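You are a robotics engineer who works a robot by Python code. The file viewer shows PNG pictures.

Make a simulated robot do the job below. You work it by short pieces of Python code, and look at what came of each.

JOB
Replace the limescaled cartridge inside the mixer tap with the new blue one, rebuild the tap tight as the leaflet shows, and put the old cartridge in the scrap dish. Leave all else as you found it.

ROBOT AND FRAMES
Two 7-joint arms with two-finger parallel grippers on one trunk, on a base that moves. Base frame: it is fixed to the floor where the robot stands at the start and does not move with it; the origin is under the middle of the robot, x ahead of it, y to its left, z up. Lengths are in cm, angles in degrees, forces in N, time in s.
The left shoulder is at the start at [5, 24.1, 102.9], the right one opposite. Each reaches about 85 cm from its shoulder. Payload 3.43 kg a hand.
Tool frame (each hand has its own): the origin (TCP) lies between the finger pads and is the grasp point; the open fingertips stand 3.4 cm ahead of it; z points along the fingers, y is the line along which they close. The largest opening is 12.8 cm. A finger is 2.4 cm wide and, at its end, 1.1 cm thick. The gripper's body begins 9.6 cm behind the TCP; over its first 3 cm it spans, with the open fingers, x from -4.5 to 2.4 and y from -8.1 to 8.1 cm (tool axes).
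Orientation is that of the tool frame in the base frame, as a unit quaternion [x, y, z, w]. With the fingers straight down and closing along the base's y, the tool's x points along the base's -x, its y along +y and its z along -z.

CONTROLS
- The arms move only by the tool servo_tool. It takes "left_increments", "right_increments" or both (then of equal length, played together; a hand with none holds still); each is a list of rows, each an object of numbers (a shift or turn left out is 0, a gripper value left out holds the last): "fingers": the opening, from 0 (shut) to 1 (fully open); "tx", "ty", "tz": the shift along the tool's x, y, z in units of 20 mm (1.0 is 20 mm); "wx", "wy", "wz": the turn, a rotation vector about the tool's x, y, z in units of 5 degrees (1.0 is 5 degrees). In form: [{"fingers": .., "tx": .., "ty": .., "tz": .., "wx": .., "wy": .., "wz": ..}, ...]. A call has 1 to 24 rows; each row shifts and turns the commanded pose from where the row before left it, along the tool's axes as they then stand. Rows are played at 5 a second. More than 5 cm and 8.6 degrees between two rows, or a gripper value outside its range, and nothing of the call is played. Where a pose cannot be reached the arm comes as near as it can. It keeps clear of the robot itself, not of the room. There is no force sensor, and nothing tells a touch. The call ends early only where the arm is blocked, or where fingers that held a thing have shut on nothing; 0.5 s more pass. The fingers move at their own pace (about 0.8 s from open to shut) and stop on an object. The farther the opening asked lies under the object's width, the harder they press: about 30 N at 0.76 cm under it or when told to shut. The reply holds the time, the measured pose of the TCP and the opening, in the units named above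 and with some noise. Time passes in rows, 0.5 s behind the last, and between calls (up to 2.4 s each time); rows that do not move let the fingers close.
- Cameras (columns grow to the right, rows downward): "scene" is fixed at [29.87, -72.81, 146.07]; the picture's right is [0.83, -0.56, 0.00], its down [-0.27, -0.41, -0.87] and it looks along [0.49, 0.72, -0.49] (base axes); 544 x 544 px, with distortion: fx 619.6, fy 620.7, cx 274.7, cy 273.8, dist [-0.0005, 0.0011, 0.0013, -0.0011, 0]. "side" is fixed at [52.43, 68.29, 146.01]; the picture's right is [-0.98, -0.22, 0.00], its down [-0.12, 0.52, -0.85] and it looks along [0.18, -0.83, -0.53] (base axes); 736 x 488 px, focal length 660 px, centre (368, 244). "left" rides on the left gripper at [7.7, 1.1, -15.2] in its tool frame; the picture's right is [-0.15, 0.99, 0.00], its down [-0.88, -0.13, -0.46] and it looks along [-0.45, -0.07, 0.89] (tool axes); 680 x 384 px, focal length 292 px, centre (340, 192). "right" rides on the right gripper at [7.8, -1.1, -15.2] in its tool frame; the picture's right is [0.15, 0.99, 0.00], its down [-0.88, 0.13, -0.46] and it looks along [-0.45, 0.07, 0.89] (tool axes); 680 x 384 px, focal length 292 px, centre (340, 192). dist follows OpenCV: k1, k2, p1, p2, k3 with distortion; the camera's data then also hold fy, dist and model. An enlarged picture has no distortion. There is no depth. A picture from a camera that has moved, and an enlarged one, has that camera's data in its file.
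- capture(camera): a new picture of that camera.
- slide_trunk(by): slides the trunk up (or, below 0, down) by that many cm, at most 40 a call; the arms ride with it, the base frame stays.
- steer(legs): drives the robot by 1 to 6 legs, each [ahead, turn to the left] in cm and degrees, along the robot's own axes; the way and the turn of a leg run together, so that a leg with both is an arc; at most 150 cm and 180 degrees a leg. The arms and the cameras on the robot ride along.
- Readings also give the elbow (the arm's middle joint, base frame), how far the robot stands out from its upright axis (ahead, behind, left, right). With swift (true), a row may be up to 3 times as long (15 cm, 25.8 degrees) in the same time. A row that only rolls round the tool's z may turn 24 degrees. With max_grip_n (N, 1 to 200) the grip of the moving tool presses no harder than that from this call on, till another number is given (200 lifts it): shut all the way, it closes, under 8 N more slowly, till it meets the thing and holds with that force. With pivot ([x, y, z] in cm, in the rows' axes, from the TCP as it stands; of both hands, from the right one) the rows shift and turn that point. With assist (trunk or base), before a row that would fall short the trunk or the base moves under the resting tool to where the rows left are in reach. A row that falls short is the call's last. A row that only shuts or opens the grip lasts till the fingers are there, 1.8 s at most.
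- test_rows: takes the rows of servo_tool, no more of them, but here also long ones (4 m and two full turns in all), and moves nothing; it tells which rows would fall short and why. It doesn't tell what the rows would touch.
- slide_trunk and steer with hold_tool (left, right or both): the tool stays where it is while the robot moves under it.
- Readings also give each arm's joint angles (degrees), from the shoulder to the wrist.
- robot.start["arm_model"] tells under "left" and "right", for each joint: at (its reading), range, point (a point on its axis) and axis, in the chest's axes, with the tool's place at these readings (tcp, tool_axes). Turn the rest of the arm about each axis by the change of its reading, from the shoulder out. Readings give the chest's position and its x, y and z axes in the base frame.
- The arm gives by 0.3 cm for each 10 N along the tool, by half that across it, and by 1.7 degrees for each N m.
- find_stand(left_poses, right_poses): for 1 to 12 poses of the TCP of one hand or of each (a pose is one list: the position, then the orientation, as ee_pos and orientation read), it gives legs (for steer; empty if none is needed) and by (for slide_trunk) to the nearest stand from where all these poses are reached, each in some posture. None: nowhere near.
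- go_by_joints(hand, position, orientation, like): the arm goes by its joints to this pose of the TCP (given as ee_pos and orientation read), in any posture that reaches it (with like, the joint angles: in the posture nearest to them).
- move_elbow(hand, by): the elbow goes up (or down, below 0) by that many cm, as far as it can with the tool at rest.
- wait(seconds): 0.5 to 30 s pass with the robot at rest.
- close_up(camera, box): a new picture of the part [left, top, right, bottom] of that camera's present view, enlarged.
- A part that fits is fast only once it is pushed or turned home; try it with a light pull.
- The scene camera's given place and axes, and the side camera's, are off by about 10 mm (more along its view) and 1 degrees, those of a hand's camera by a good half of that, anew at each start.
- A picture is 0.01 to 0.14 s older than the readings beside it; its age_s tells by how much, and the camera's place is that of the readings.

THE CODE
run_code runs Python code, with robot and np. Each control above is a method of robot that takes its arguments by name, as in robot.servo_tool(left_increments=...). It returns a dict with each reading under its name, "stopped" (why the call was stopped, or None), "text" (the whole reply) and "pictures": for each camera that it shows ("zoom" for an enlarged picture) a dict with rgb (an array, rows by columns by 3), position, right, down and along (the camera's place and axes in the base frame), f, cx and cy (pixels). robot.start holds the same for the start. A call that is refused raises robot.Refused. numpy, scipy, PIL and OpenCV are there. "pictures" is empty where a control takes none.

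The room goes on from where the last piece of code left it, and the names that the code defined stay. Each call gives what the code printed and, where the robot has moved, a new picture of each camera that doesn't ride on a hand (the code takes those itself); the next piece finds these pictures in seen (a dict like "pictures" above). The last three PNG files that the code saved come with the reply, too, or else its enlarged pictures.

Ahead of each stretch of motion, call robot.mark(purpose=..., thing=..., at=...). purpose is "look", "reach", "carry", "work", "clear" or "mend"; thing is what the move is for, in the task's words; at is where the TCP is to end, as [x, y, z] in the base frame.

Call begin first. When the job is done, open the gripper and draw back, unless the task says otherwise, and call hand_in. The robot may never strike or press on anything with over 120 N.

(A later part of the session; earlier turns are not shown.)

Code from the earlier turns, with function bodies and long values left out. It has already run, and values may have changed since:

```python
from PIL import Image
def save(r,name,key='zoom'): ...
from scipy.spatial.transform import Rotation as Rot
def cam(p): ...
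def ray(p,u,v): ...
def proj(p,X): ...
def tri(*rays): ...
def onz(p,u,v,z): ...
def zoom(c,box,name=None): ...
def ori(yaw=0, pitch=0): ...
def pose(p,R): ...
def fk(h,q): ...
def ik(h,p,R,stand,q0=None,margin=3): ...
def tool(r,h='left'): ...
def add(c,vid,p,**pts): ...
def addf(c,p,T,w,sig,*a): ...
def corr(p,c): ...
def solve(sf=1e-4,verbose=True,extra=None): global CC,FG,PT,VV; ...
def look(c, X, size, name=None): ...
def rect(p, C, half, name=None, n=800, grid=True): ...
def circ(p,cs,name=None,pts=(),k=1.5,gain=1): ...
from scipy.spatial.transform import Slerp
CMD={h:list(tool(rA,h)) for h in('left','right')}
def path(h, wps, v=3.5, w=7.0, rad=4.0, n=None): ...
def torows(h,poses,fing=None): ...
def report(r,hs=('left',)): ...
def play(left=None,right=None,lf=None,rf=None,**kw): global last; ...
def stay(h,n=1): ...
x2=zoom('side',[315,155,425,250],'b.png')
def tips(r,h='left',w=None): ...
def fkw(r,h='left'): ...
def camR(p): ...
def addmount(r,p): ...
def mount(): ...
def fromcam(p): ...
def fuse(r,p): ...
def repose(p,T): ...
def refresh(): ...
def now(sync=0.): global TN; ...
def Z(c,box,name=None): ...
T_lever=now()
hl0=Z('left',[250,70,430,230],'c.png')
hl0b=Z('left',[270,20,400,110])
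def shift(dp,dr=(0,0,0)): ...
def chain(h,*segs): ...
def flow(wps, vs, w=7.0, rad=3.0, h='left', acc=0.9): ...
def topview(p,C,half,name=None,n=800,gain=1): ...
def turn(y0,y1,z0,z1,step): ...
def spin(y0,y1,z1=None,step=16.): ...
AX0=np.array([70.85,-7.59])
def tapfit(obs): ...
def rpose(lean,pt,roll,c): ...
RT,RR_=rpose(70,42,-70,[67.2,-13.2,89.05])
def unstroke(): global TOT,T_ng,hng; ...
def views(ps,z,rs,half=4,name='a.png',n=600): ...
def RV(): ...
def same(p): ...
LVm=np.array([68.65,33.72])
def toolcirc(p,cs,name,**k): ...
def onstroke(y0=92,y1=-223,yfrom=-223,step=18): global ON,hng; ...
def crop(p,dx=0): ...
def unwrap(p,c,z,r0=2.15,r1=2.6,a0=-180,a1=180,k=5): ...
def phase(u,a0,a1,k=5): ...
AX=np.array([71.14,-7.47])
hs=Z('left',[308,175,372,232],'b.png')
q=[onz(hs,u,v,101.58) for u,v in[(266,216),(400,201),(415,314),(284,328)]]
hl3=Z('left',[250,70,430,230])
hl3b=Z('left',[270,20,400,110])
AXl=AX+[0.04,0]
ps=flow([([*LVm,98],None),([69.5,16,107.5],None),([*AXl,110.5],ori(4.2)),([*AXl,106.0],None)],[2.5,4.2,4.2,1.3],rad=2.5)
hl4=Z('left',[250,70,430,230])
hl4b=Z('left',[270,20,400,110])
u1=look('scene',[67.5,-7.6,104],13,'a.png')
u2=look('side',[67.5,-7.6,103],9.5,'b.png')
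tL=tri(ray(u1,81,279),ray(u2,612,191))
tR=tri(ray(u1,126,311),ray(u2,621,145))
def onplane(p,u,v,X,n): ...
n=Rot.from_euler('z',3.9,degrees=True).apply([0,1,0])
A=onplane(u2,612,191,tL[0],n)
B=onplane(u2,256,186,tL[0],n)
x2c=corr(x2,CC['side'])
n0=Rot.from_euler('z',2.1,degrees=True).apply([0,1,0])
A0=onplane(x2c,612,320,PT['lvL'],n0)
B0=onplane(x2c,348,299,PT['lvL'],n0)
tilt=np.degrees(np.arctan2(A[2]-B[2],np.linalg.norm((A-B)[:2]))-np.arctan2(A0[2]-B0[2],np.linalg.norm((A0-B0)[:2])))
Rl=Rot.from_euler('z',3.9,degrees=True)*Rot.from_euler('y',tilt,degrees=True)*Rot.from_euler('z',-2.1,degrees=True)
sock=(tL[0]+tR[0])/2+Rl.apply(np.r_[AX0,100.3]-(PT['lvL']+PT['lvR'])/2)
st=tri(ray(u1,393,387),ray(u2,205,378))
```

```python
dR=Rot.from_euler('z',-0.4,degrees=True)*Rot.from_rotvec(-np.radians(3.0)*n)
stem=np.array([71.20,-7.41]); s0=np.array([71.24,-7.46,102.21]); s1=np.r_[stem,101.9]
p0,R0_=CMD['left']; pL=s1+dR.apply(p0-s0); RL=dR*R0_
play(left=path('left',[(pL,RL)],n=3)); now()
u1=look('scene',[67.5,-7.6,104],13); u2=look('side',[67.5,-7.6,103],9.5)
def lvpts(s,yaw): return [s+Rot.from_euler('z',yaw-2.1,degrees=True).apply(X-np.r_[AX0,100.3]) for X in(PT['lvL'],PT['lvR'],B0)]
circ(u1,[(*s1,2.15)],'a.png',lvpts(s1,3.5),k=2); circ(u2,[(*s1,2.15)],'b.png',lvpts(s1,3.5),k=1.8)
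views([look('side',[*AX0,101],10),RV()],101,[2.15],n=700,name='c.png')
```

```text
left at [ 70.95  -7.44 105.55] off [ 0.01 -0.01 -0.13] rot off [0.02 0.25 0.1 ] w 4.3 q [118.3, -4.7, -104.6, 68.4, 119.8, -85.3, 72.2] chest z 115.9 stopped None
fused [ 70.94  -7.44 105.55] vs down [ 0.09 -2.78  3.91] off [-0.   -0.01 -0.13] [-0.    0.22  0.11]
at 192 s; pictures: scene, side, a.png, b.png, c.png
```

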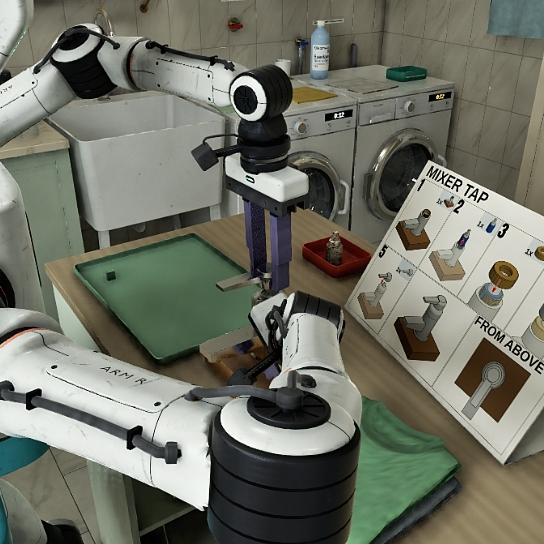

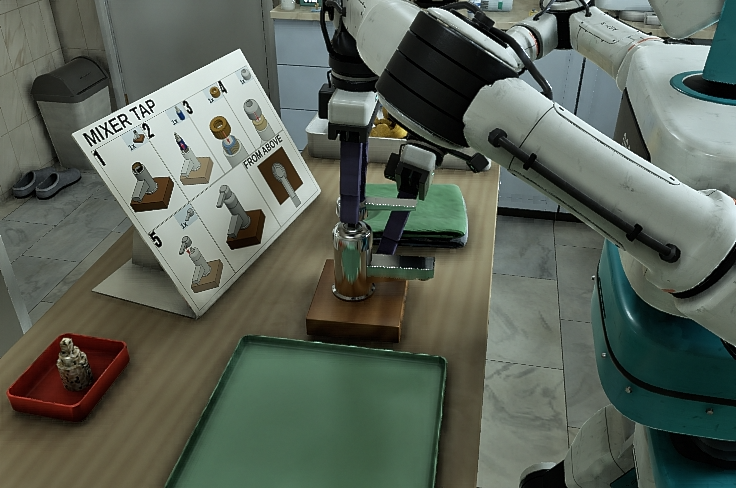

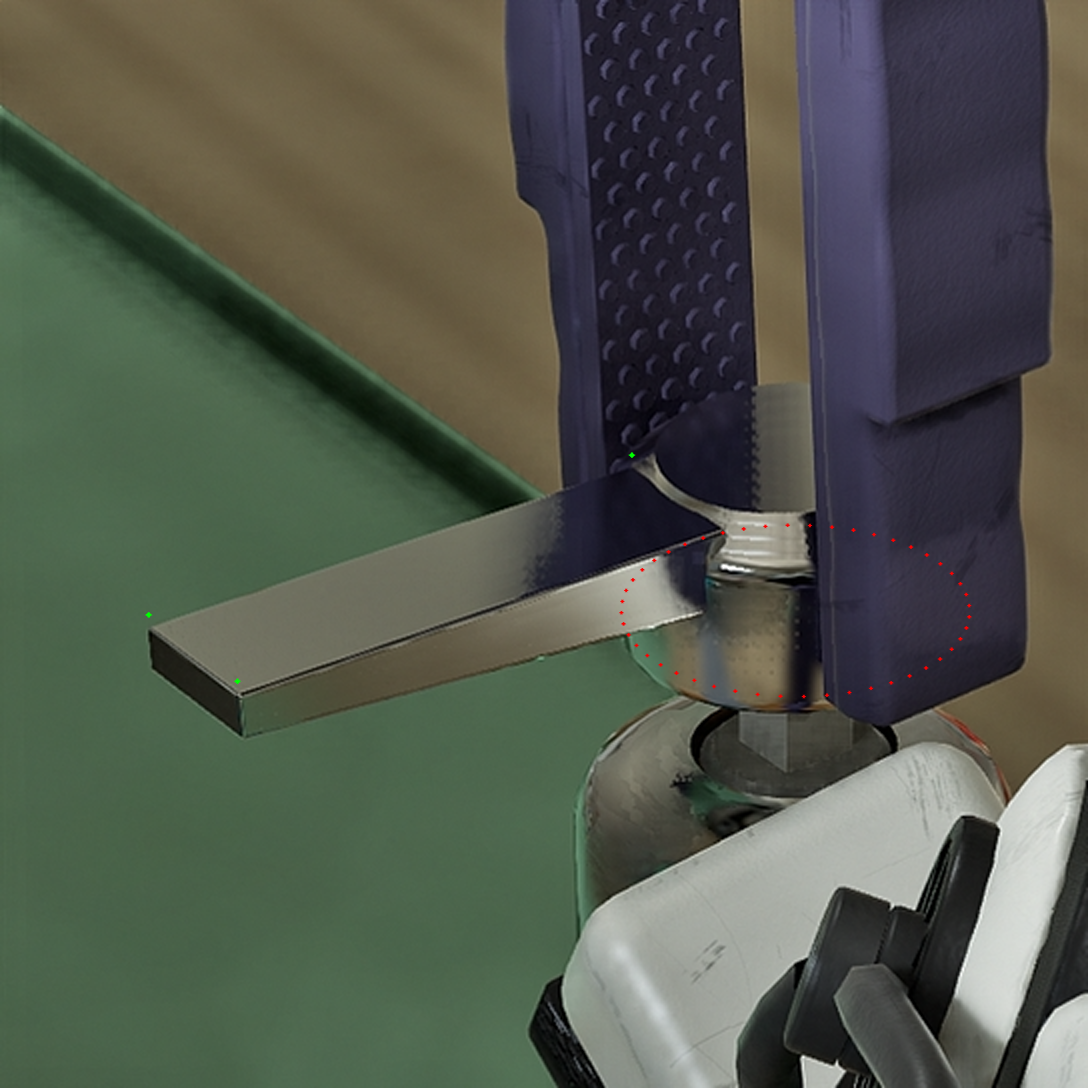

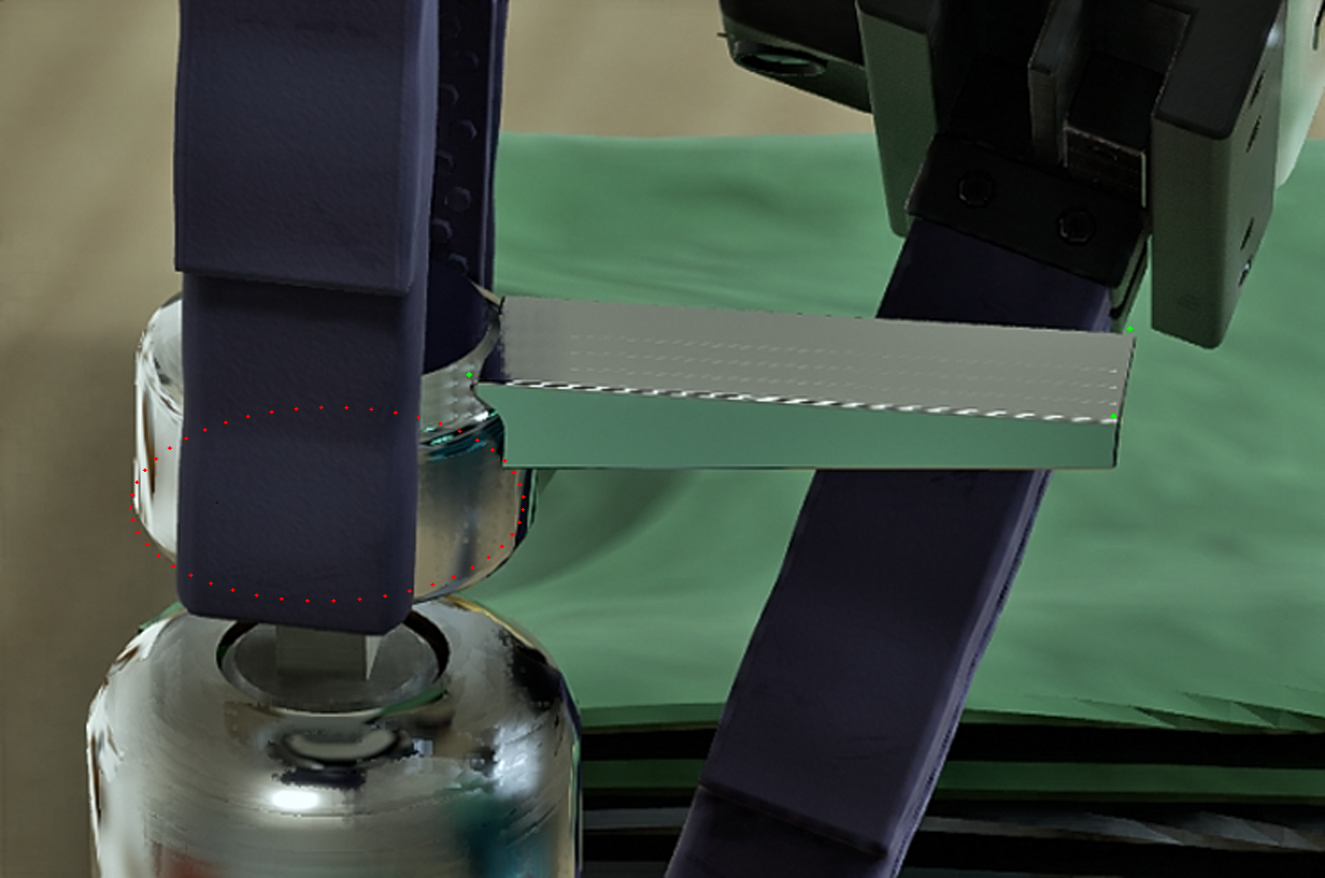

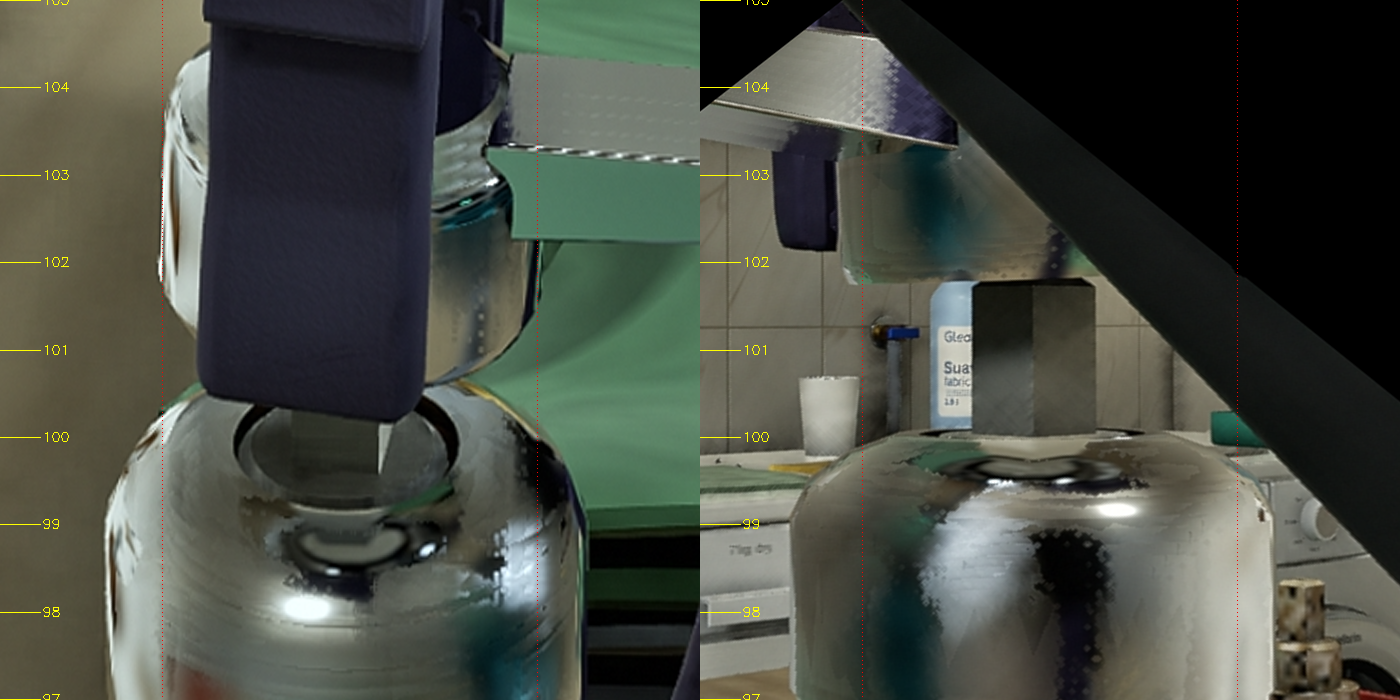

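```python
pL2=pL+[0.08,0.04,0]
robot.mark(purpose='work',thing='tap lever',at=[float(pL2[0]),float(pL2[1]),104.1])
ps=[(pL2,RL)]; keep=CMD['left']; CMD['left']=list(ps[0]); ps+=flow([([*pL2[:2],104.1],None)],[.22]); CMD['left']=keep
play(left=ps); now()
s2=np.r_[stem,100.3]
def lvcheck():
    u1=look('scene',[67.5,-7.6,103],13); u2=look('side',[67.5,-7.6,102],9.5)
    circ(u1,[(*s2,2.15)],'a.png',lvpts(s2,3.6),k=1.6); circ(u2,[(*s2,2.15)],'b.png',lvpts(s2,3.6),k=1.6)
    rv=RV(); views([look('side',[*AX0,101],10),rv],101,[],n=700,name='c.png'); return u1,u2,rv
lv1=lvcheck()
```

```text
rows 8
left at [ 71.05  -7.35 104.06] off [ 0.03  0.04 -0.04] rot off [ 0.03  0.13 -0.02] w 4.3 q [117.9, -4.7, -106.5, 69.7, 119.9, -83.0, 72.6] chest z 115.89 stopped None
fused [ 71.08  -7.43 104.07] vs down [ 0.14 -2.94  3.88] off [ 0.06 -0.04 -0.03] [0.06 0.06 0.08]
at 194 s; pictures: scene, side, a.png, b.png, c.png
```

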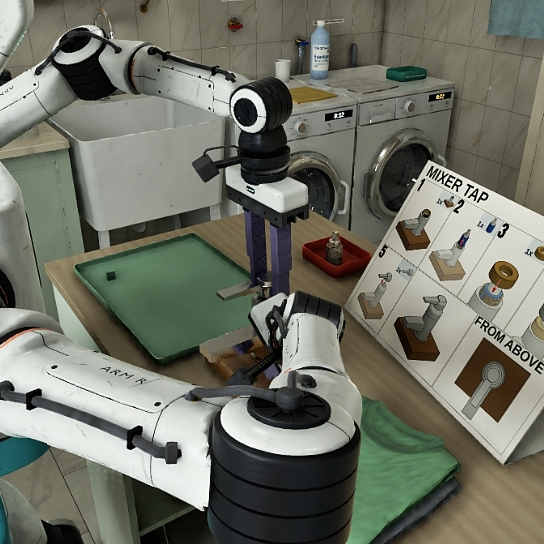

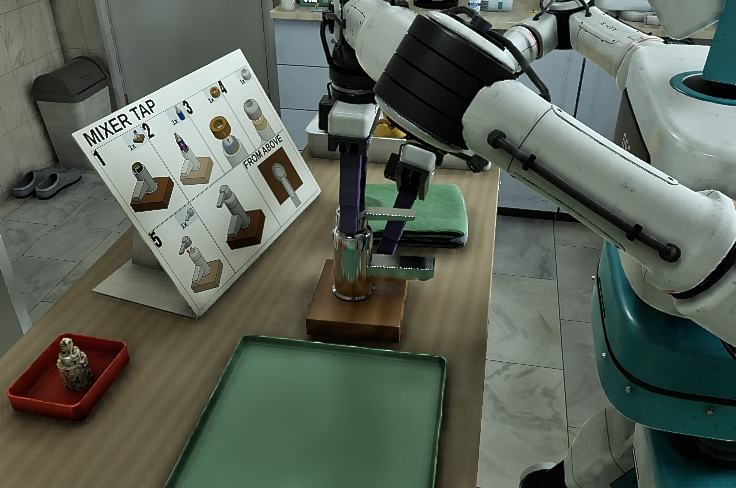

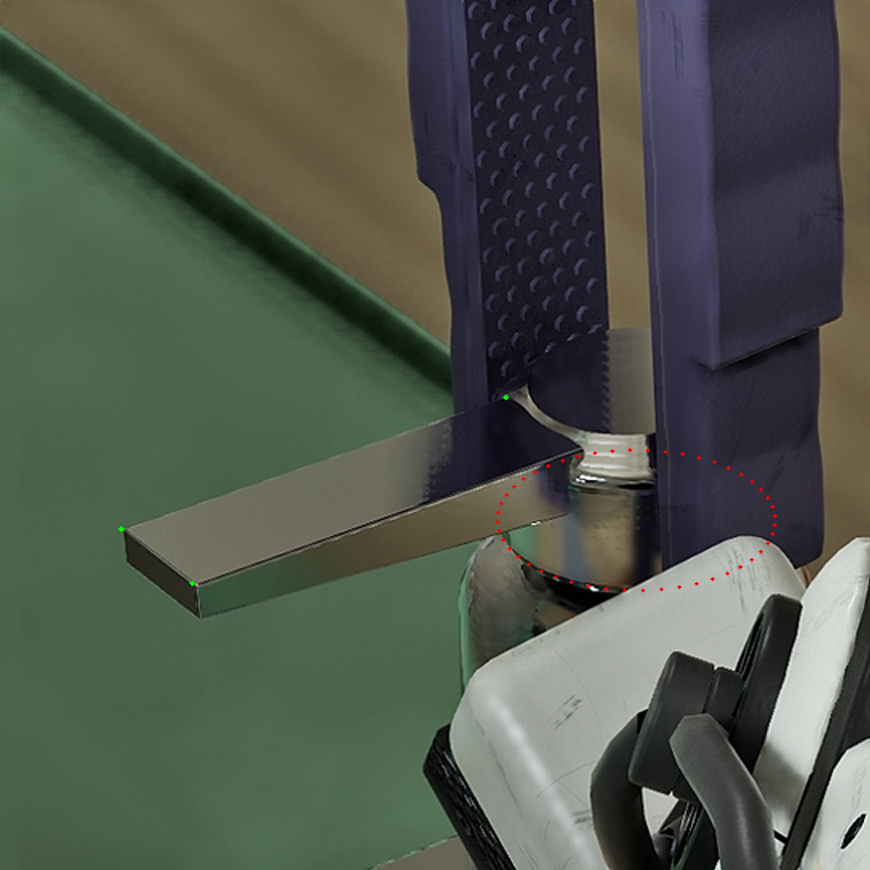

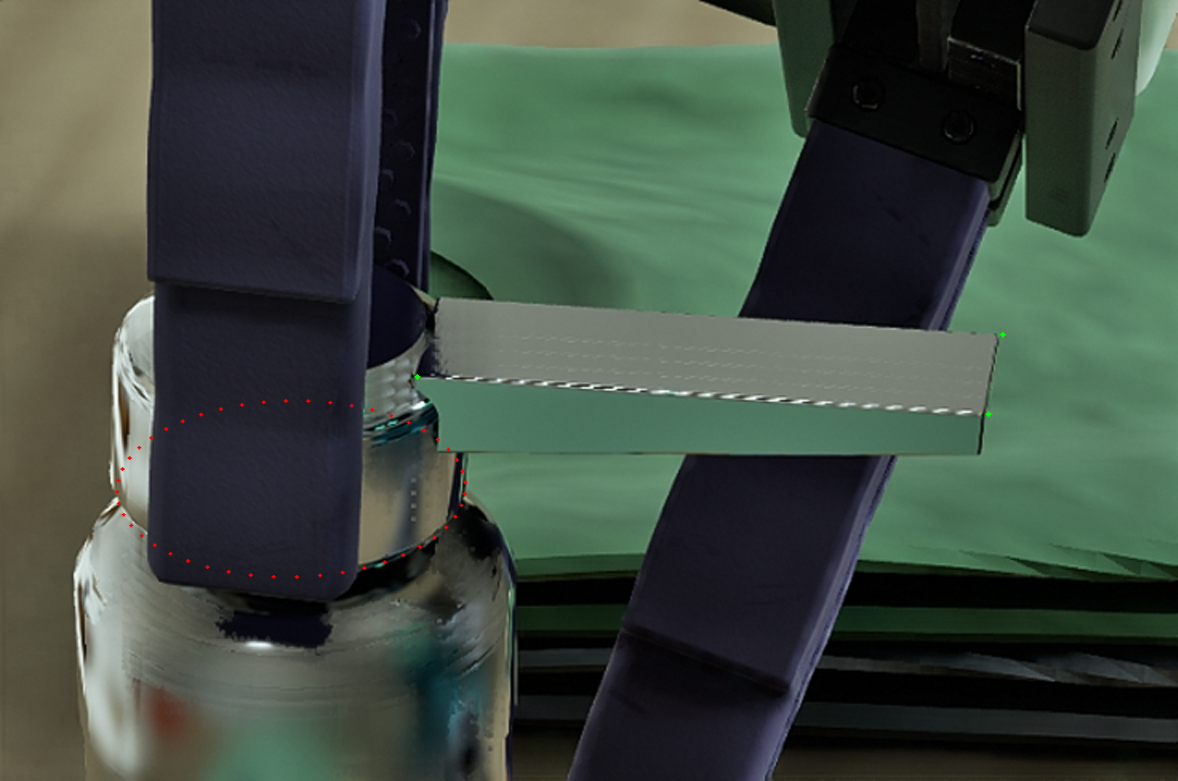

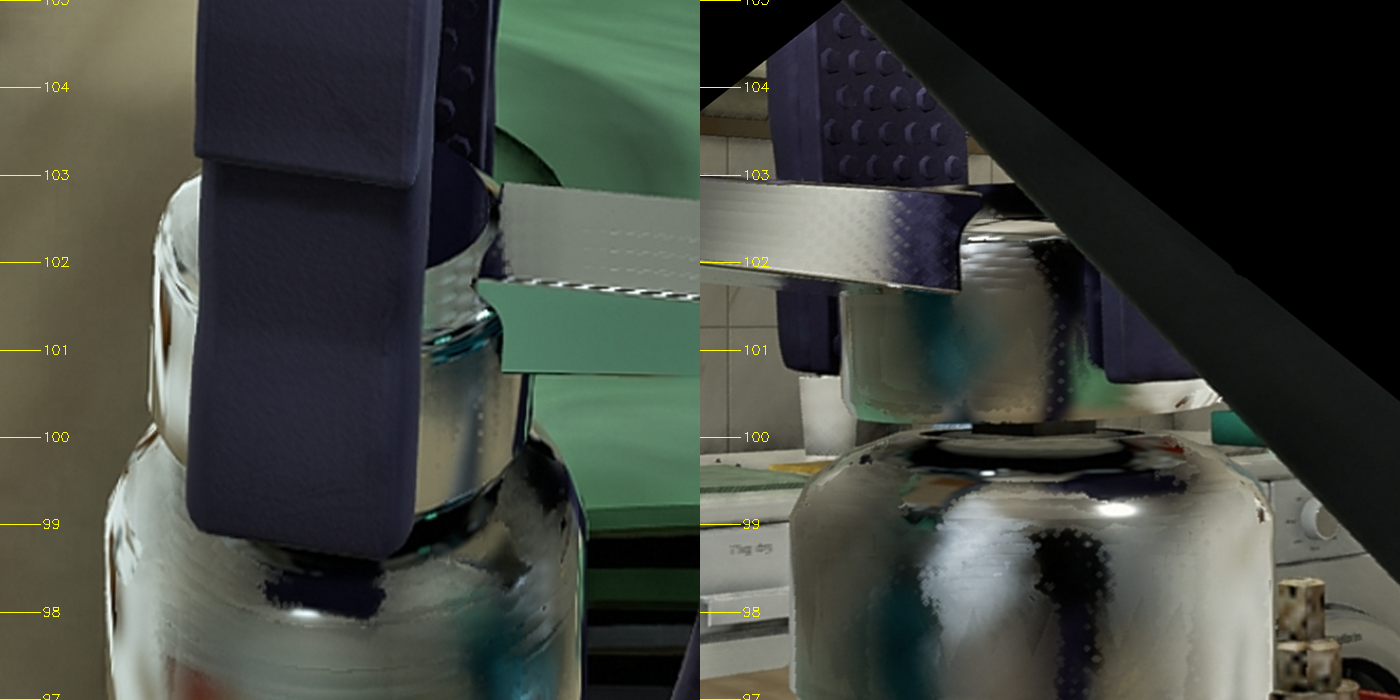

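```python
ps=flow([([*pL2[:2],103.35],None)],[.25]); play(left=ps+[ps[-1]]); now(); ra_=RV(); sa_=look('side',[*AX0,101],10)
play(left=flow([([*pL2[:2],104.33],None)],[.25])); now(); rb_=RV(); sb_=look('side',[*AX0,101],10)
views([lv1[2],ra_,rb_],101,[],half=3,n=600); views([sa_,sb_],101,[],n=700,name='b.png')
```

```text
rows 4
left at [ 71.04  -7.34 104.04] off [0.02 0.05 0.69] rot off [-0.09 -0.1   0.21] w 4.3 q [117.7, -4.6, -106.4, 69.8, 119.6, -82.8, 72.7] chest z 115.87 stopped None
fused [ 71.03  -7.35 104.03] vs down [ 0.   -3.08  4.  ] off [0.01 0.04 0.68] [-0.08 -0.09  0.2 ]
rows 5
left at [ 71.06  -7.43 104.34] off [ 0.04 -0.04  0.01] rot off [ 0.14  0.25 -0.01] w 4.3 q [117.7, -4.8, -106.0, 69.1, 119.8, -83.7, 72.4] chest z 115.88 stopped None
fused [ 71.03  -7.41 104.31] vs down [ 0.22 -2.76  3.88] off [ 0.01 -0.02 -0.02] [0.13 0.25 0.09]
at 196 s; pictures: scene, side, a.png, b.png
```

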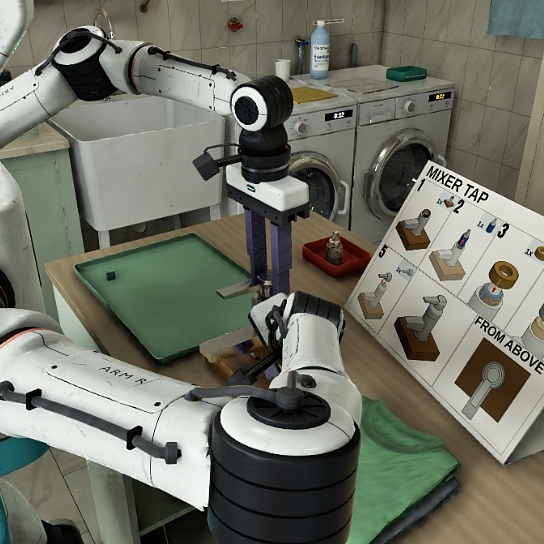

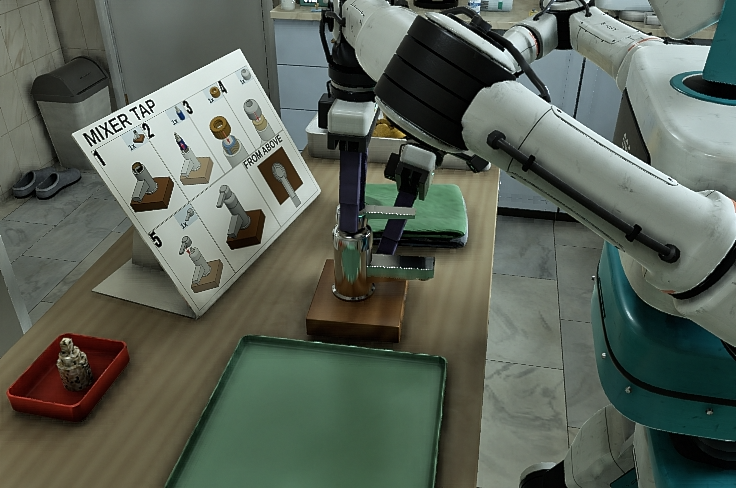

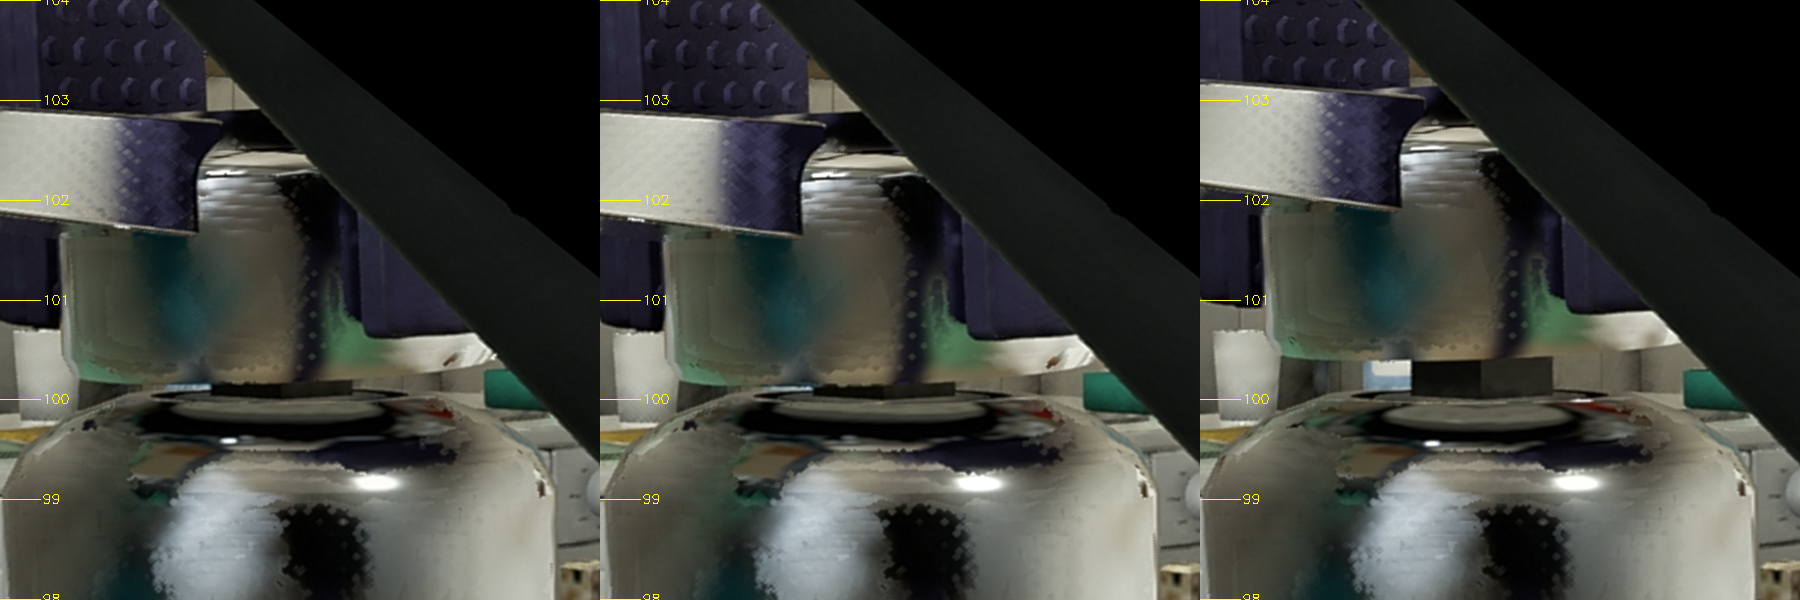

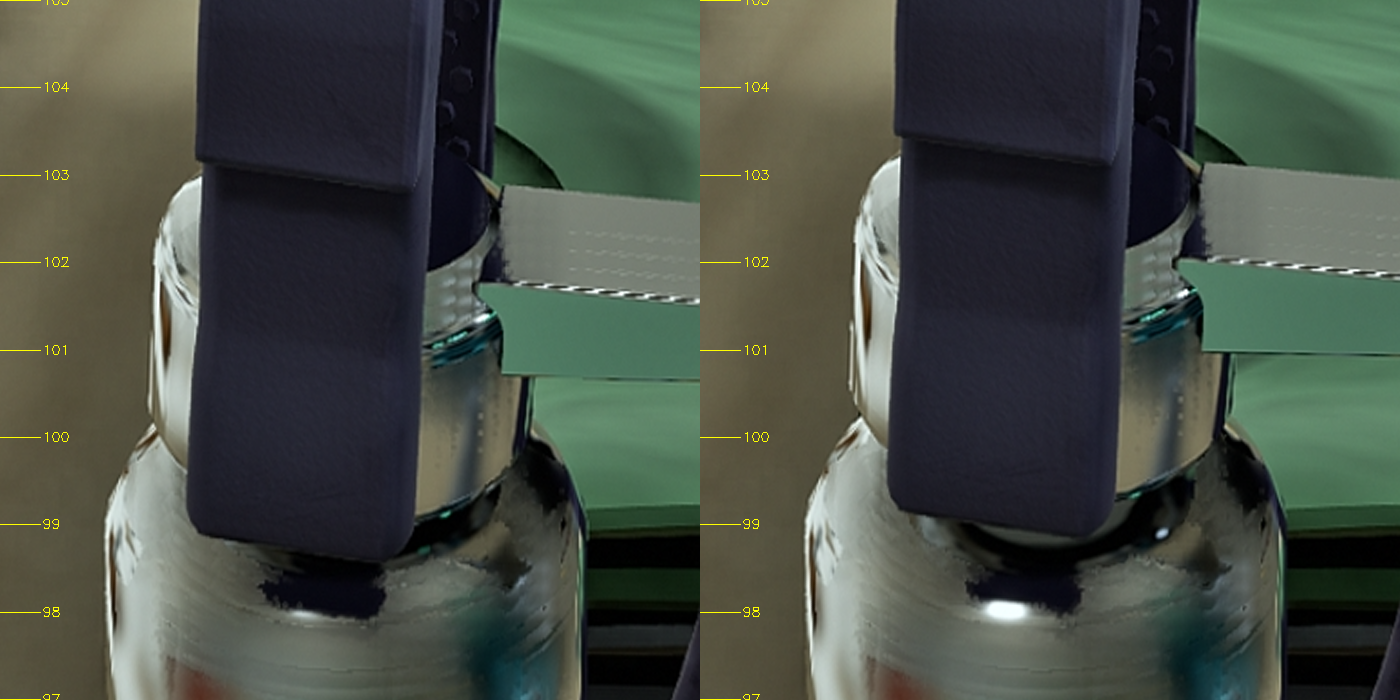

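```python
xy=pL2[:2]+[-0.02,0]
ps=flow([([*xy,106.0],None)],[.7]); keep=CMD['left']; CMD['left']=list(ps[-1])
ps+=flow([([*xy,104.2],None),([*xy,103.0],None)],[.35,.25],rad=.1); CMD['left']=keep
play(left=ps+[ps[-1]]); now(); rc_=RV(); sc_=look('side',[*AX0,101],10); hl5=Z('left',[250,70,430,230])
views([ra_,rc_],101,[],half=3,n=600); views([sa_,sc_],101,[],n=700,name='b.png')
```

```text
rows 4
rows 11
left at [ 71.05  -7.34 104.05] off [0.05 0.05 1.05] rot off [-0.08 -0.33  0.1 ] w 4.3 q [117.7, -4.6, -106.4, 69.8, 119.6, -82.7, 72.8] chest z 115.96 stopped None
fused [ 70.99  -7.38 104.09] vs down [-0.1  -3.24  4.  ] off [-0.01  0.02  1.09] [-0.18 -0.25  0.2 ]
at 200 s; pictures: scene, side, a.png, b.png
```

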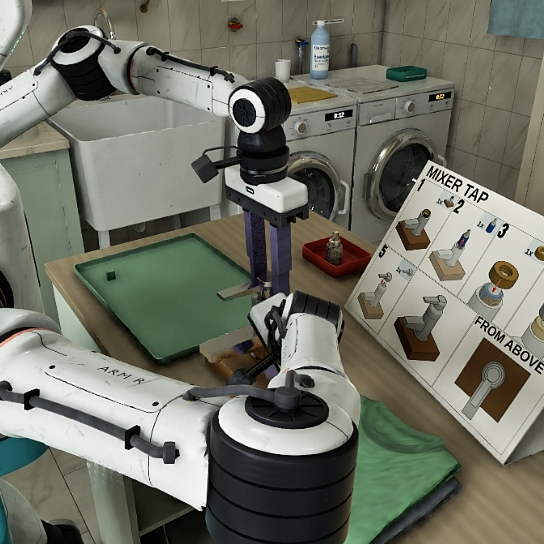

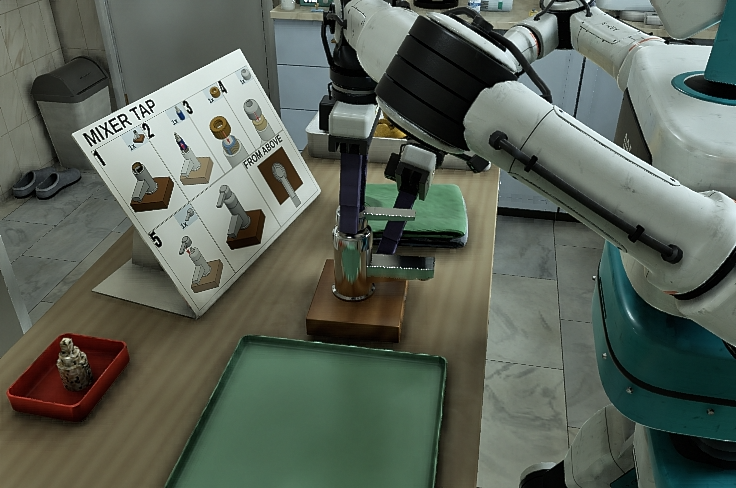

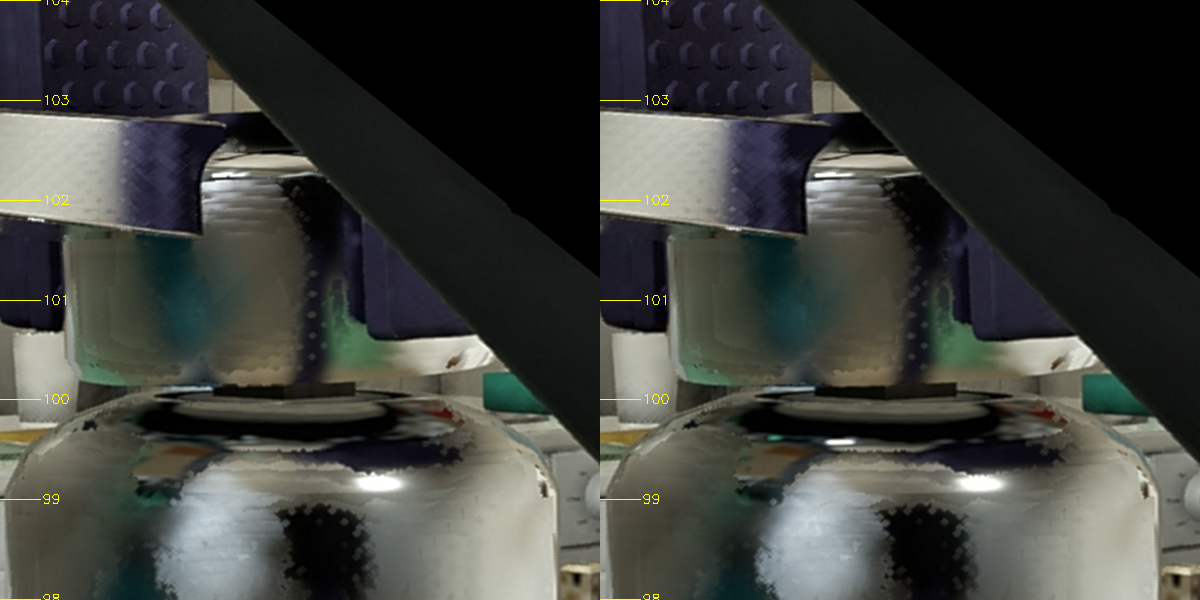

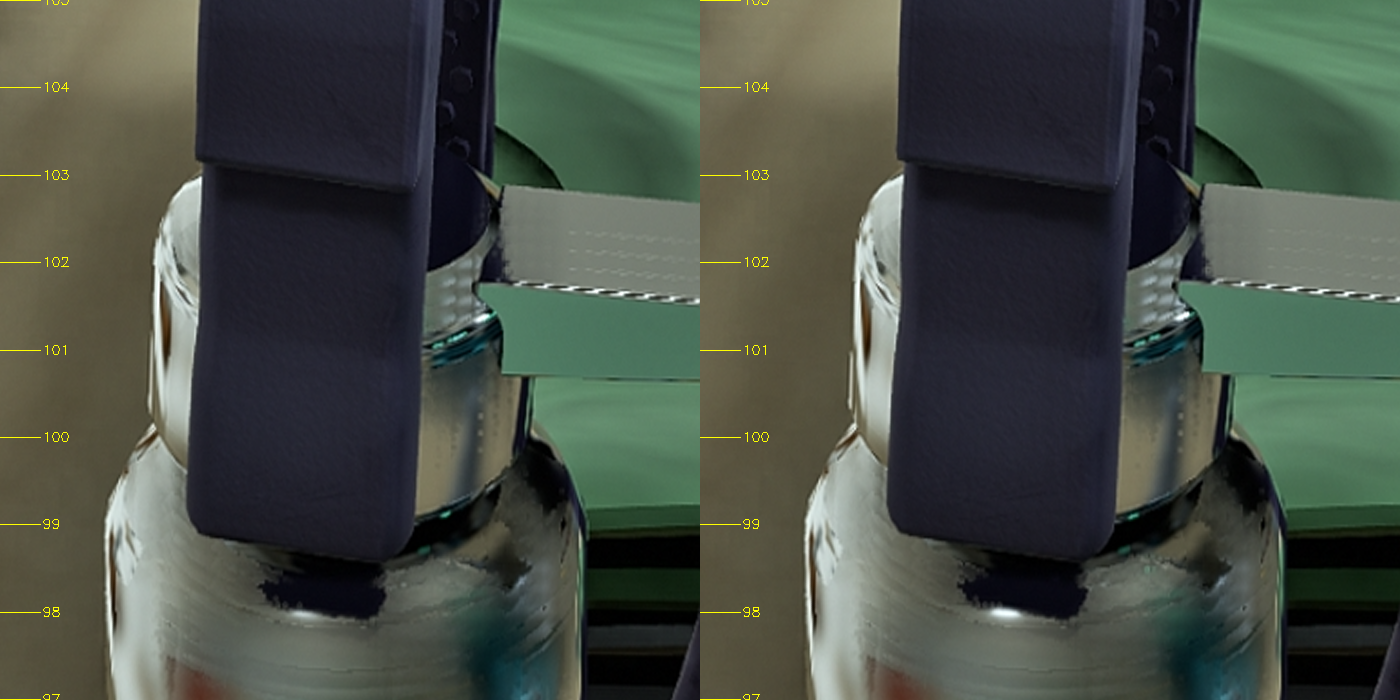

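```python
play(left=flow([([*xy,103.95],None),([*xy,104.16],None)],[.3,.07],rad=.05)); now(); rd_=RV(); sd_=look('side',[*AX0,101],10)
views([rc_,rd_],101,[],half=3,n=600); views([sc_,sd_],101,[],n=700,name='b.png')
```

```text
rows 7
left at [ 71.06  -7.3  104.08] off [ 0.06  0.09 -0.08] rot off [0.14 0.14 0.1 ] w 4.3 q [117.7, -4.6, -106.1, 69.7, 119.6, -83.3, 72.7] chest z 115.88 stopped None
fused [ 71.01  -7.29 104.08] vs down [ 0.18 -2.86  3.94] off [ 0.01  0.1  -0.08] [0.09 0.14 0.14]
at 201 s; pictures: scene, side, a.png, b.png
```

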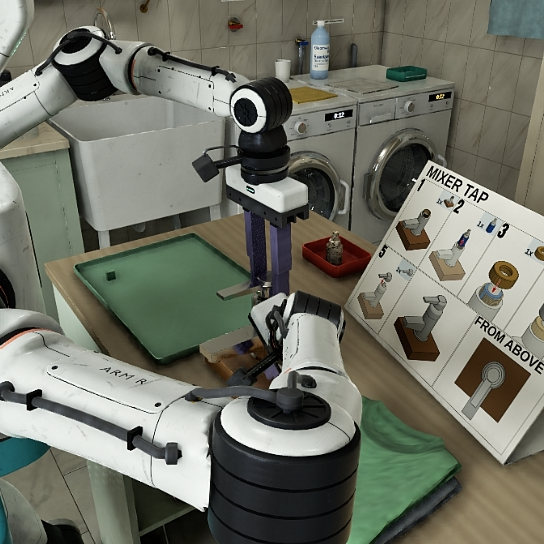

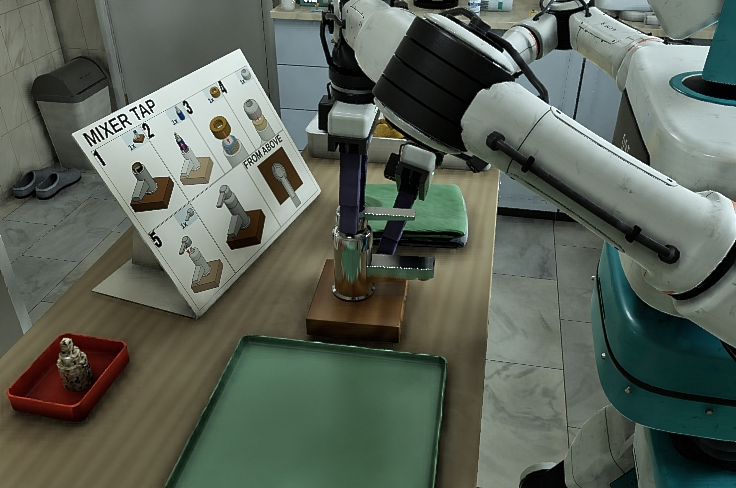

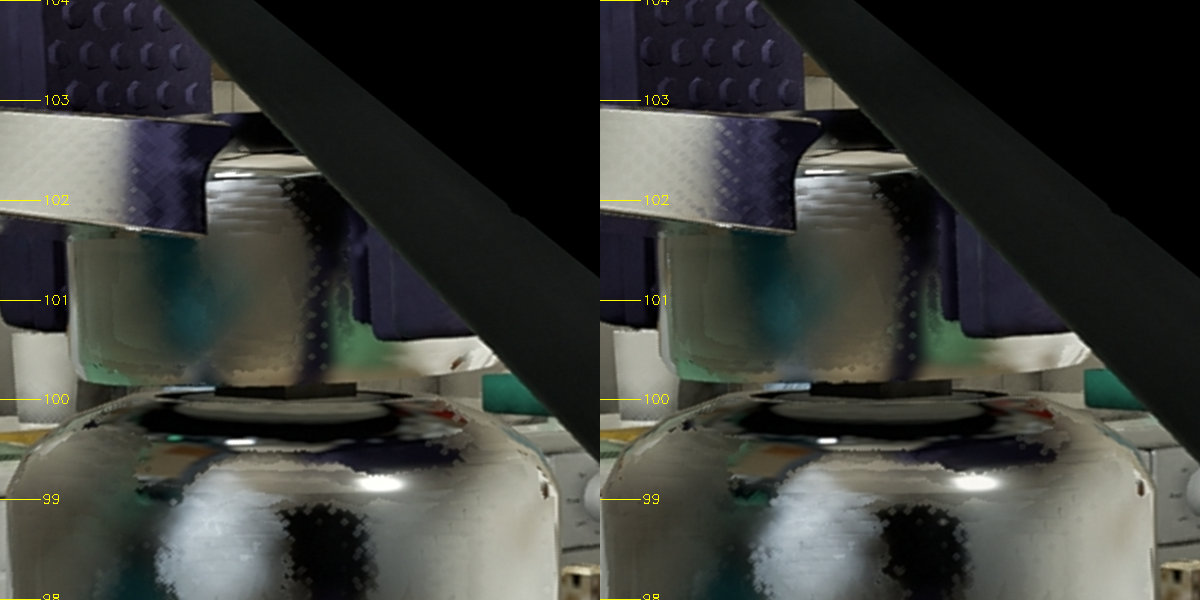

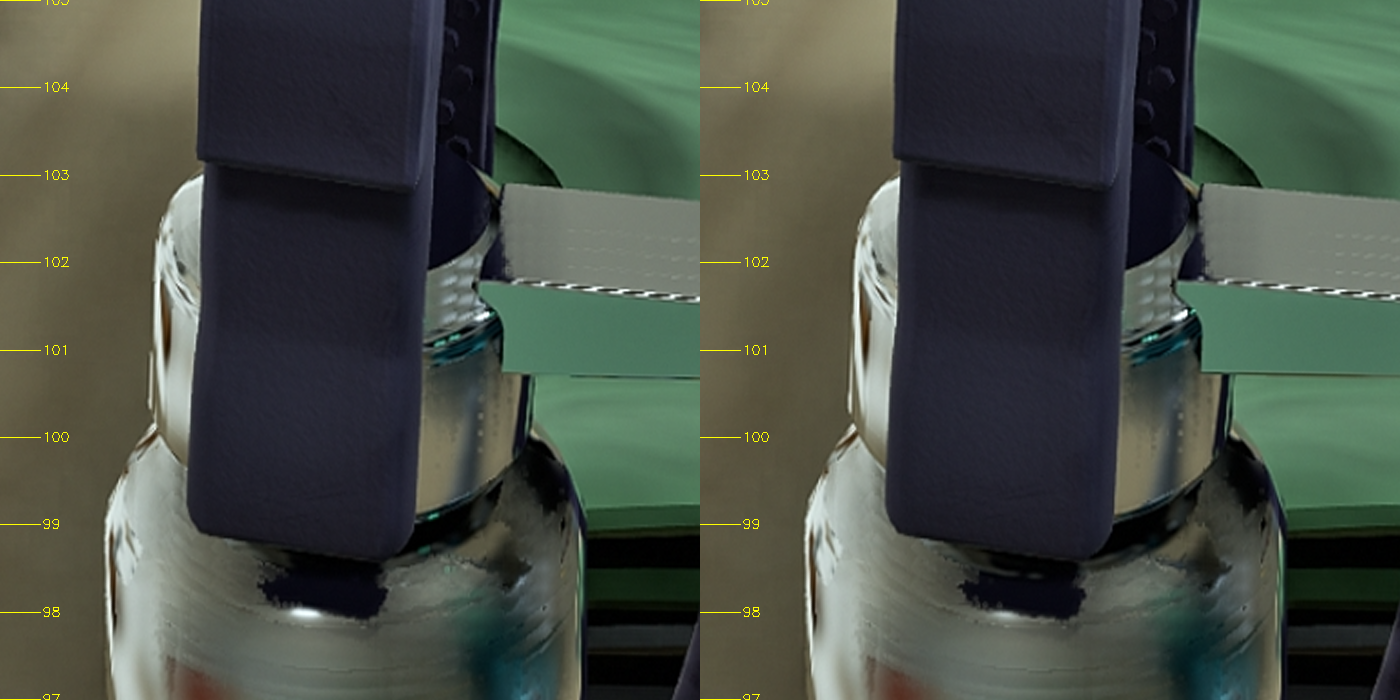

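```python
robot.mark(purpose='clear',thing='rebuilt mixer tap',at=[58,12,119])
play(left=stay('left'),lf={0:6.6}); now(); re_=RV(); se_=look('side',[*AX0,101],10)
pl=flow([([*xy,111],None),([58,12,119],ori(0))],[2,3.5],rad=3)
pr=flow([(RT+[0,0,0.3],None),(RT+[-2,-4,6],None),(RT+[-10,-8,18],Slerp([0,1],Rot.concatenate([RR_,ori(0)]))(0.45)),([49,-21,124],ori(0))],[.4,2.5,3.5,3.5],h='right',rad=3)
n=max(len(pl),len(pr)); pl+= [pl[-1]]*(n-len(pl)); pr+=[pr[-1]]*(n-len(pr))
t=robot.test_rows(left_increments=torows('left',pl),right_increments=torows('right',pr))['text']; print(t)
if 'every row' in t: play(left=pl,right=pr,lf={7:12.8},rf={12:12.8})
views([rd_,re_],101,[],half=3,n=600,name='c.png')
u1=Z('scene',[185,260,335,420]); u2=Z('side',[290,190,450,350])
circ(u1,[],'a.png',lvpts(s2,3.6),k=1.6); circ(u2,[],'b.png',lvpts(s2,3.6),k=1.6);
```

```text
left at [ 70.88  -7.28 104.12] off [-0.12  0.11 -0.04] rot off [0.02 0.13 0.1 ] w 6.59 q [117.8, -4.5, -106.1, 69.9, 119.7, -83.3, 72.8] chest z 115.89 stopped None
fused [ 70.88  -7.3  104.14] vs down [ 0.11 -2.87  3.9 ] off [-0.12  0.09 -0.02] [0.02 0.13 0.11]
rows 14
rows 19
every row is in reach
left at [ 58.06  11.91 118.85] off [ 0.06 -0.09 -0.15] rot off [ 0.11 -0.    0.  ] w 12.76 q [137.7, 33.4, -95.3, 104.3, 134.1, -100.4, 73.0] chest z 115.96 stopped None
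right at [ 49.02 -21.03 123.88] off [ 0.02 -0.03 -0.12] rot off [ 0.11  0.   -0.11] w 12.77 q [151.3, 50.4, -93.0, 112.7, -33.8, 112.5, -106.5] chest z 115.96 stopped None
at 207 s; pictures: scene, side, c.png, a.png, b.png
```

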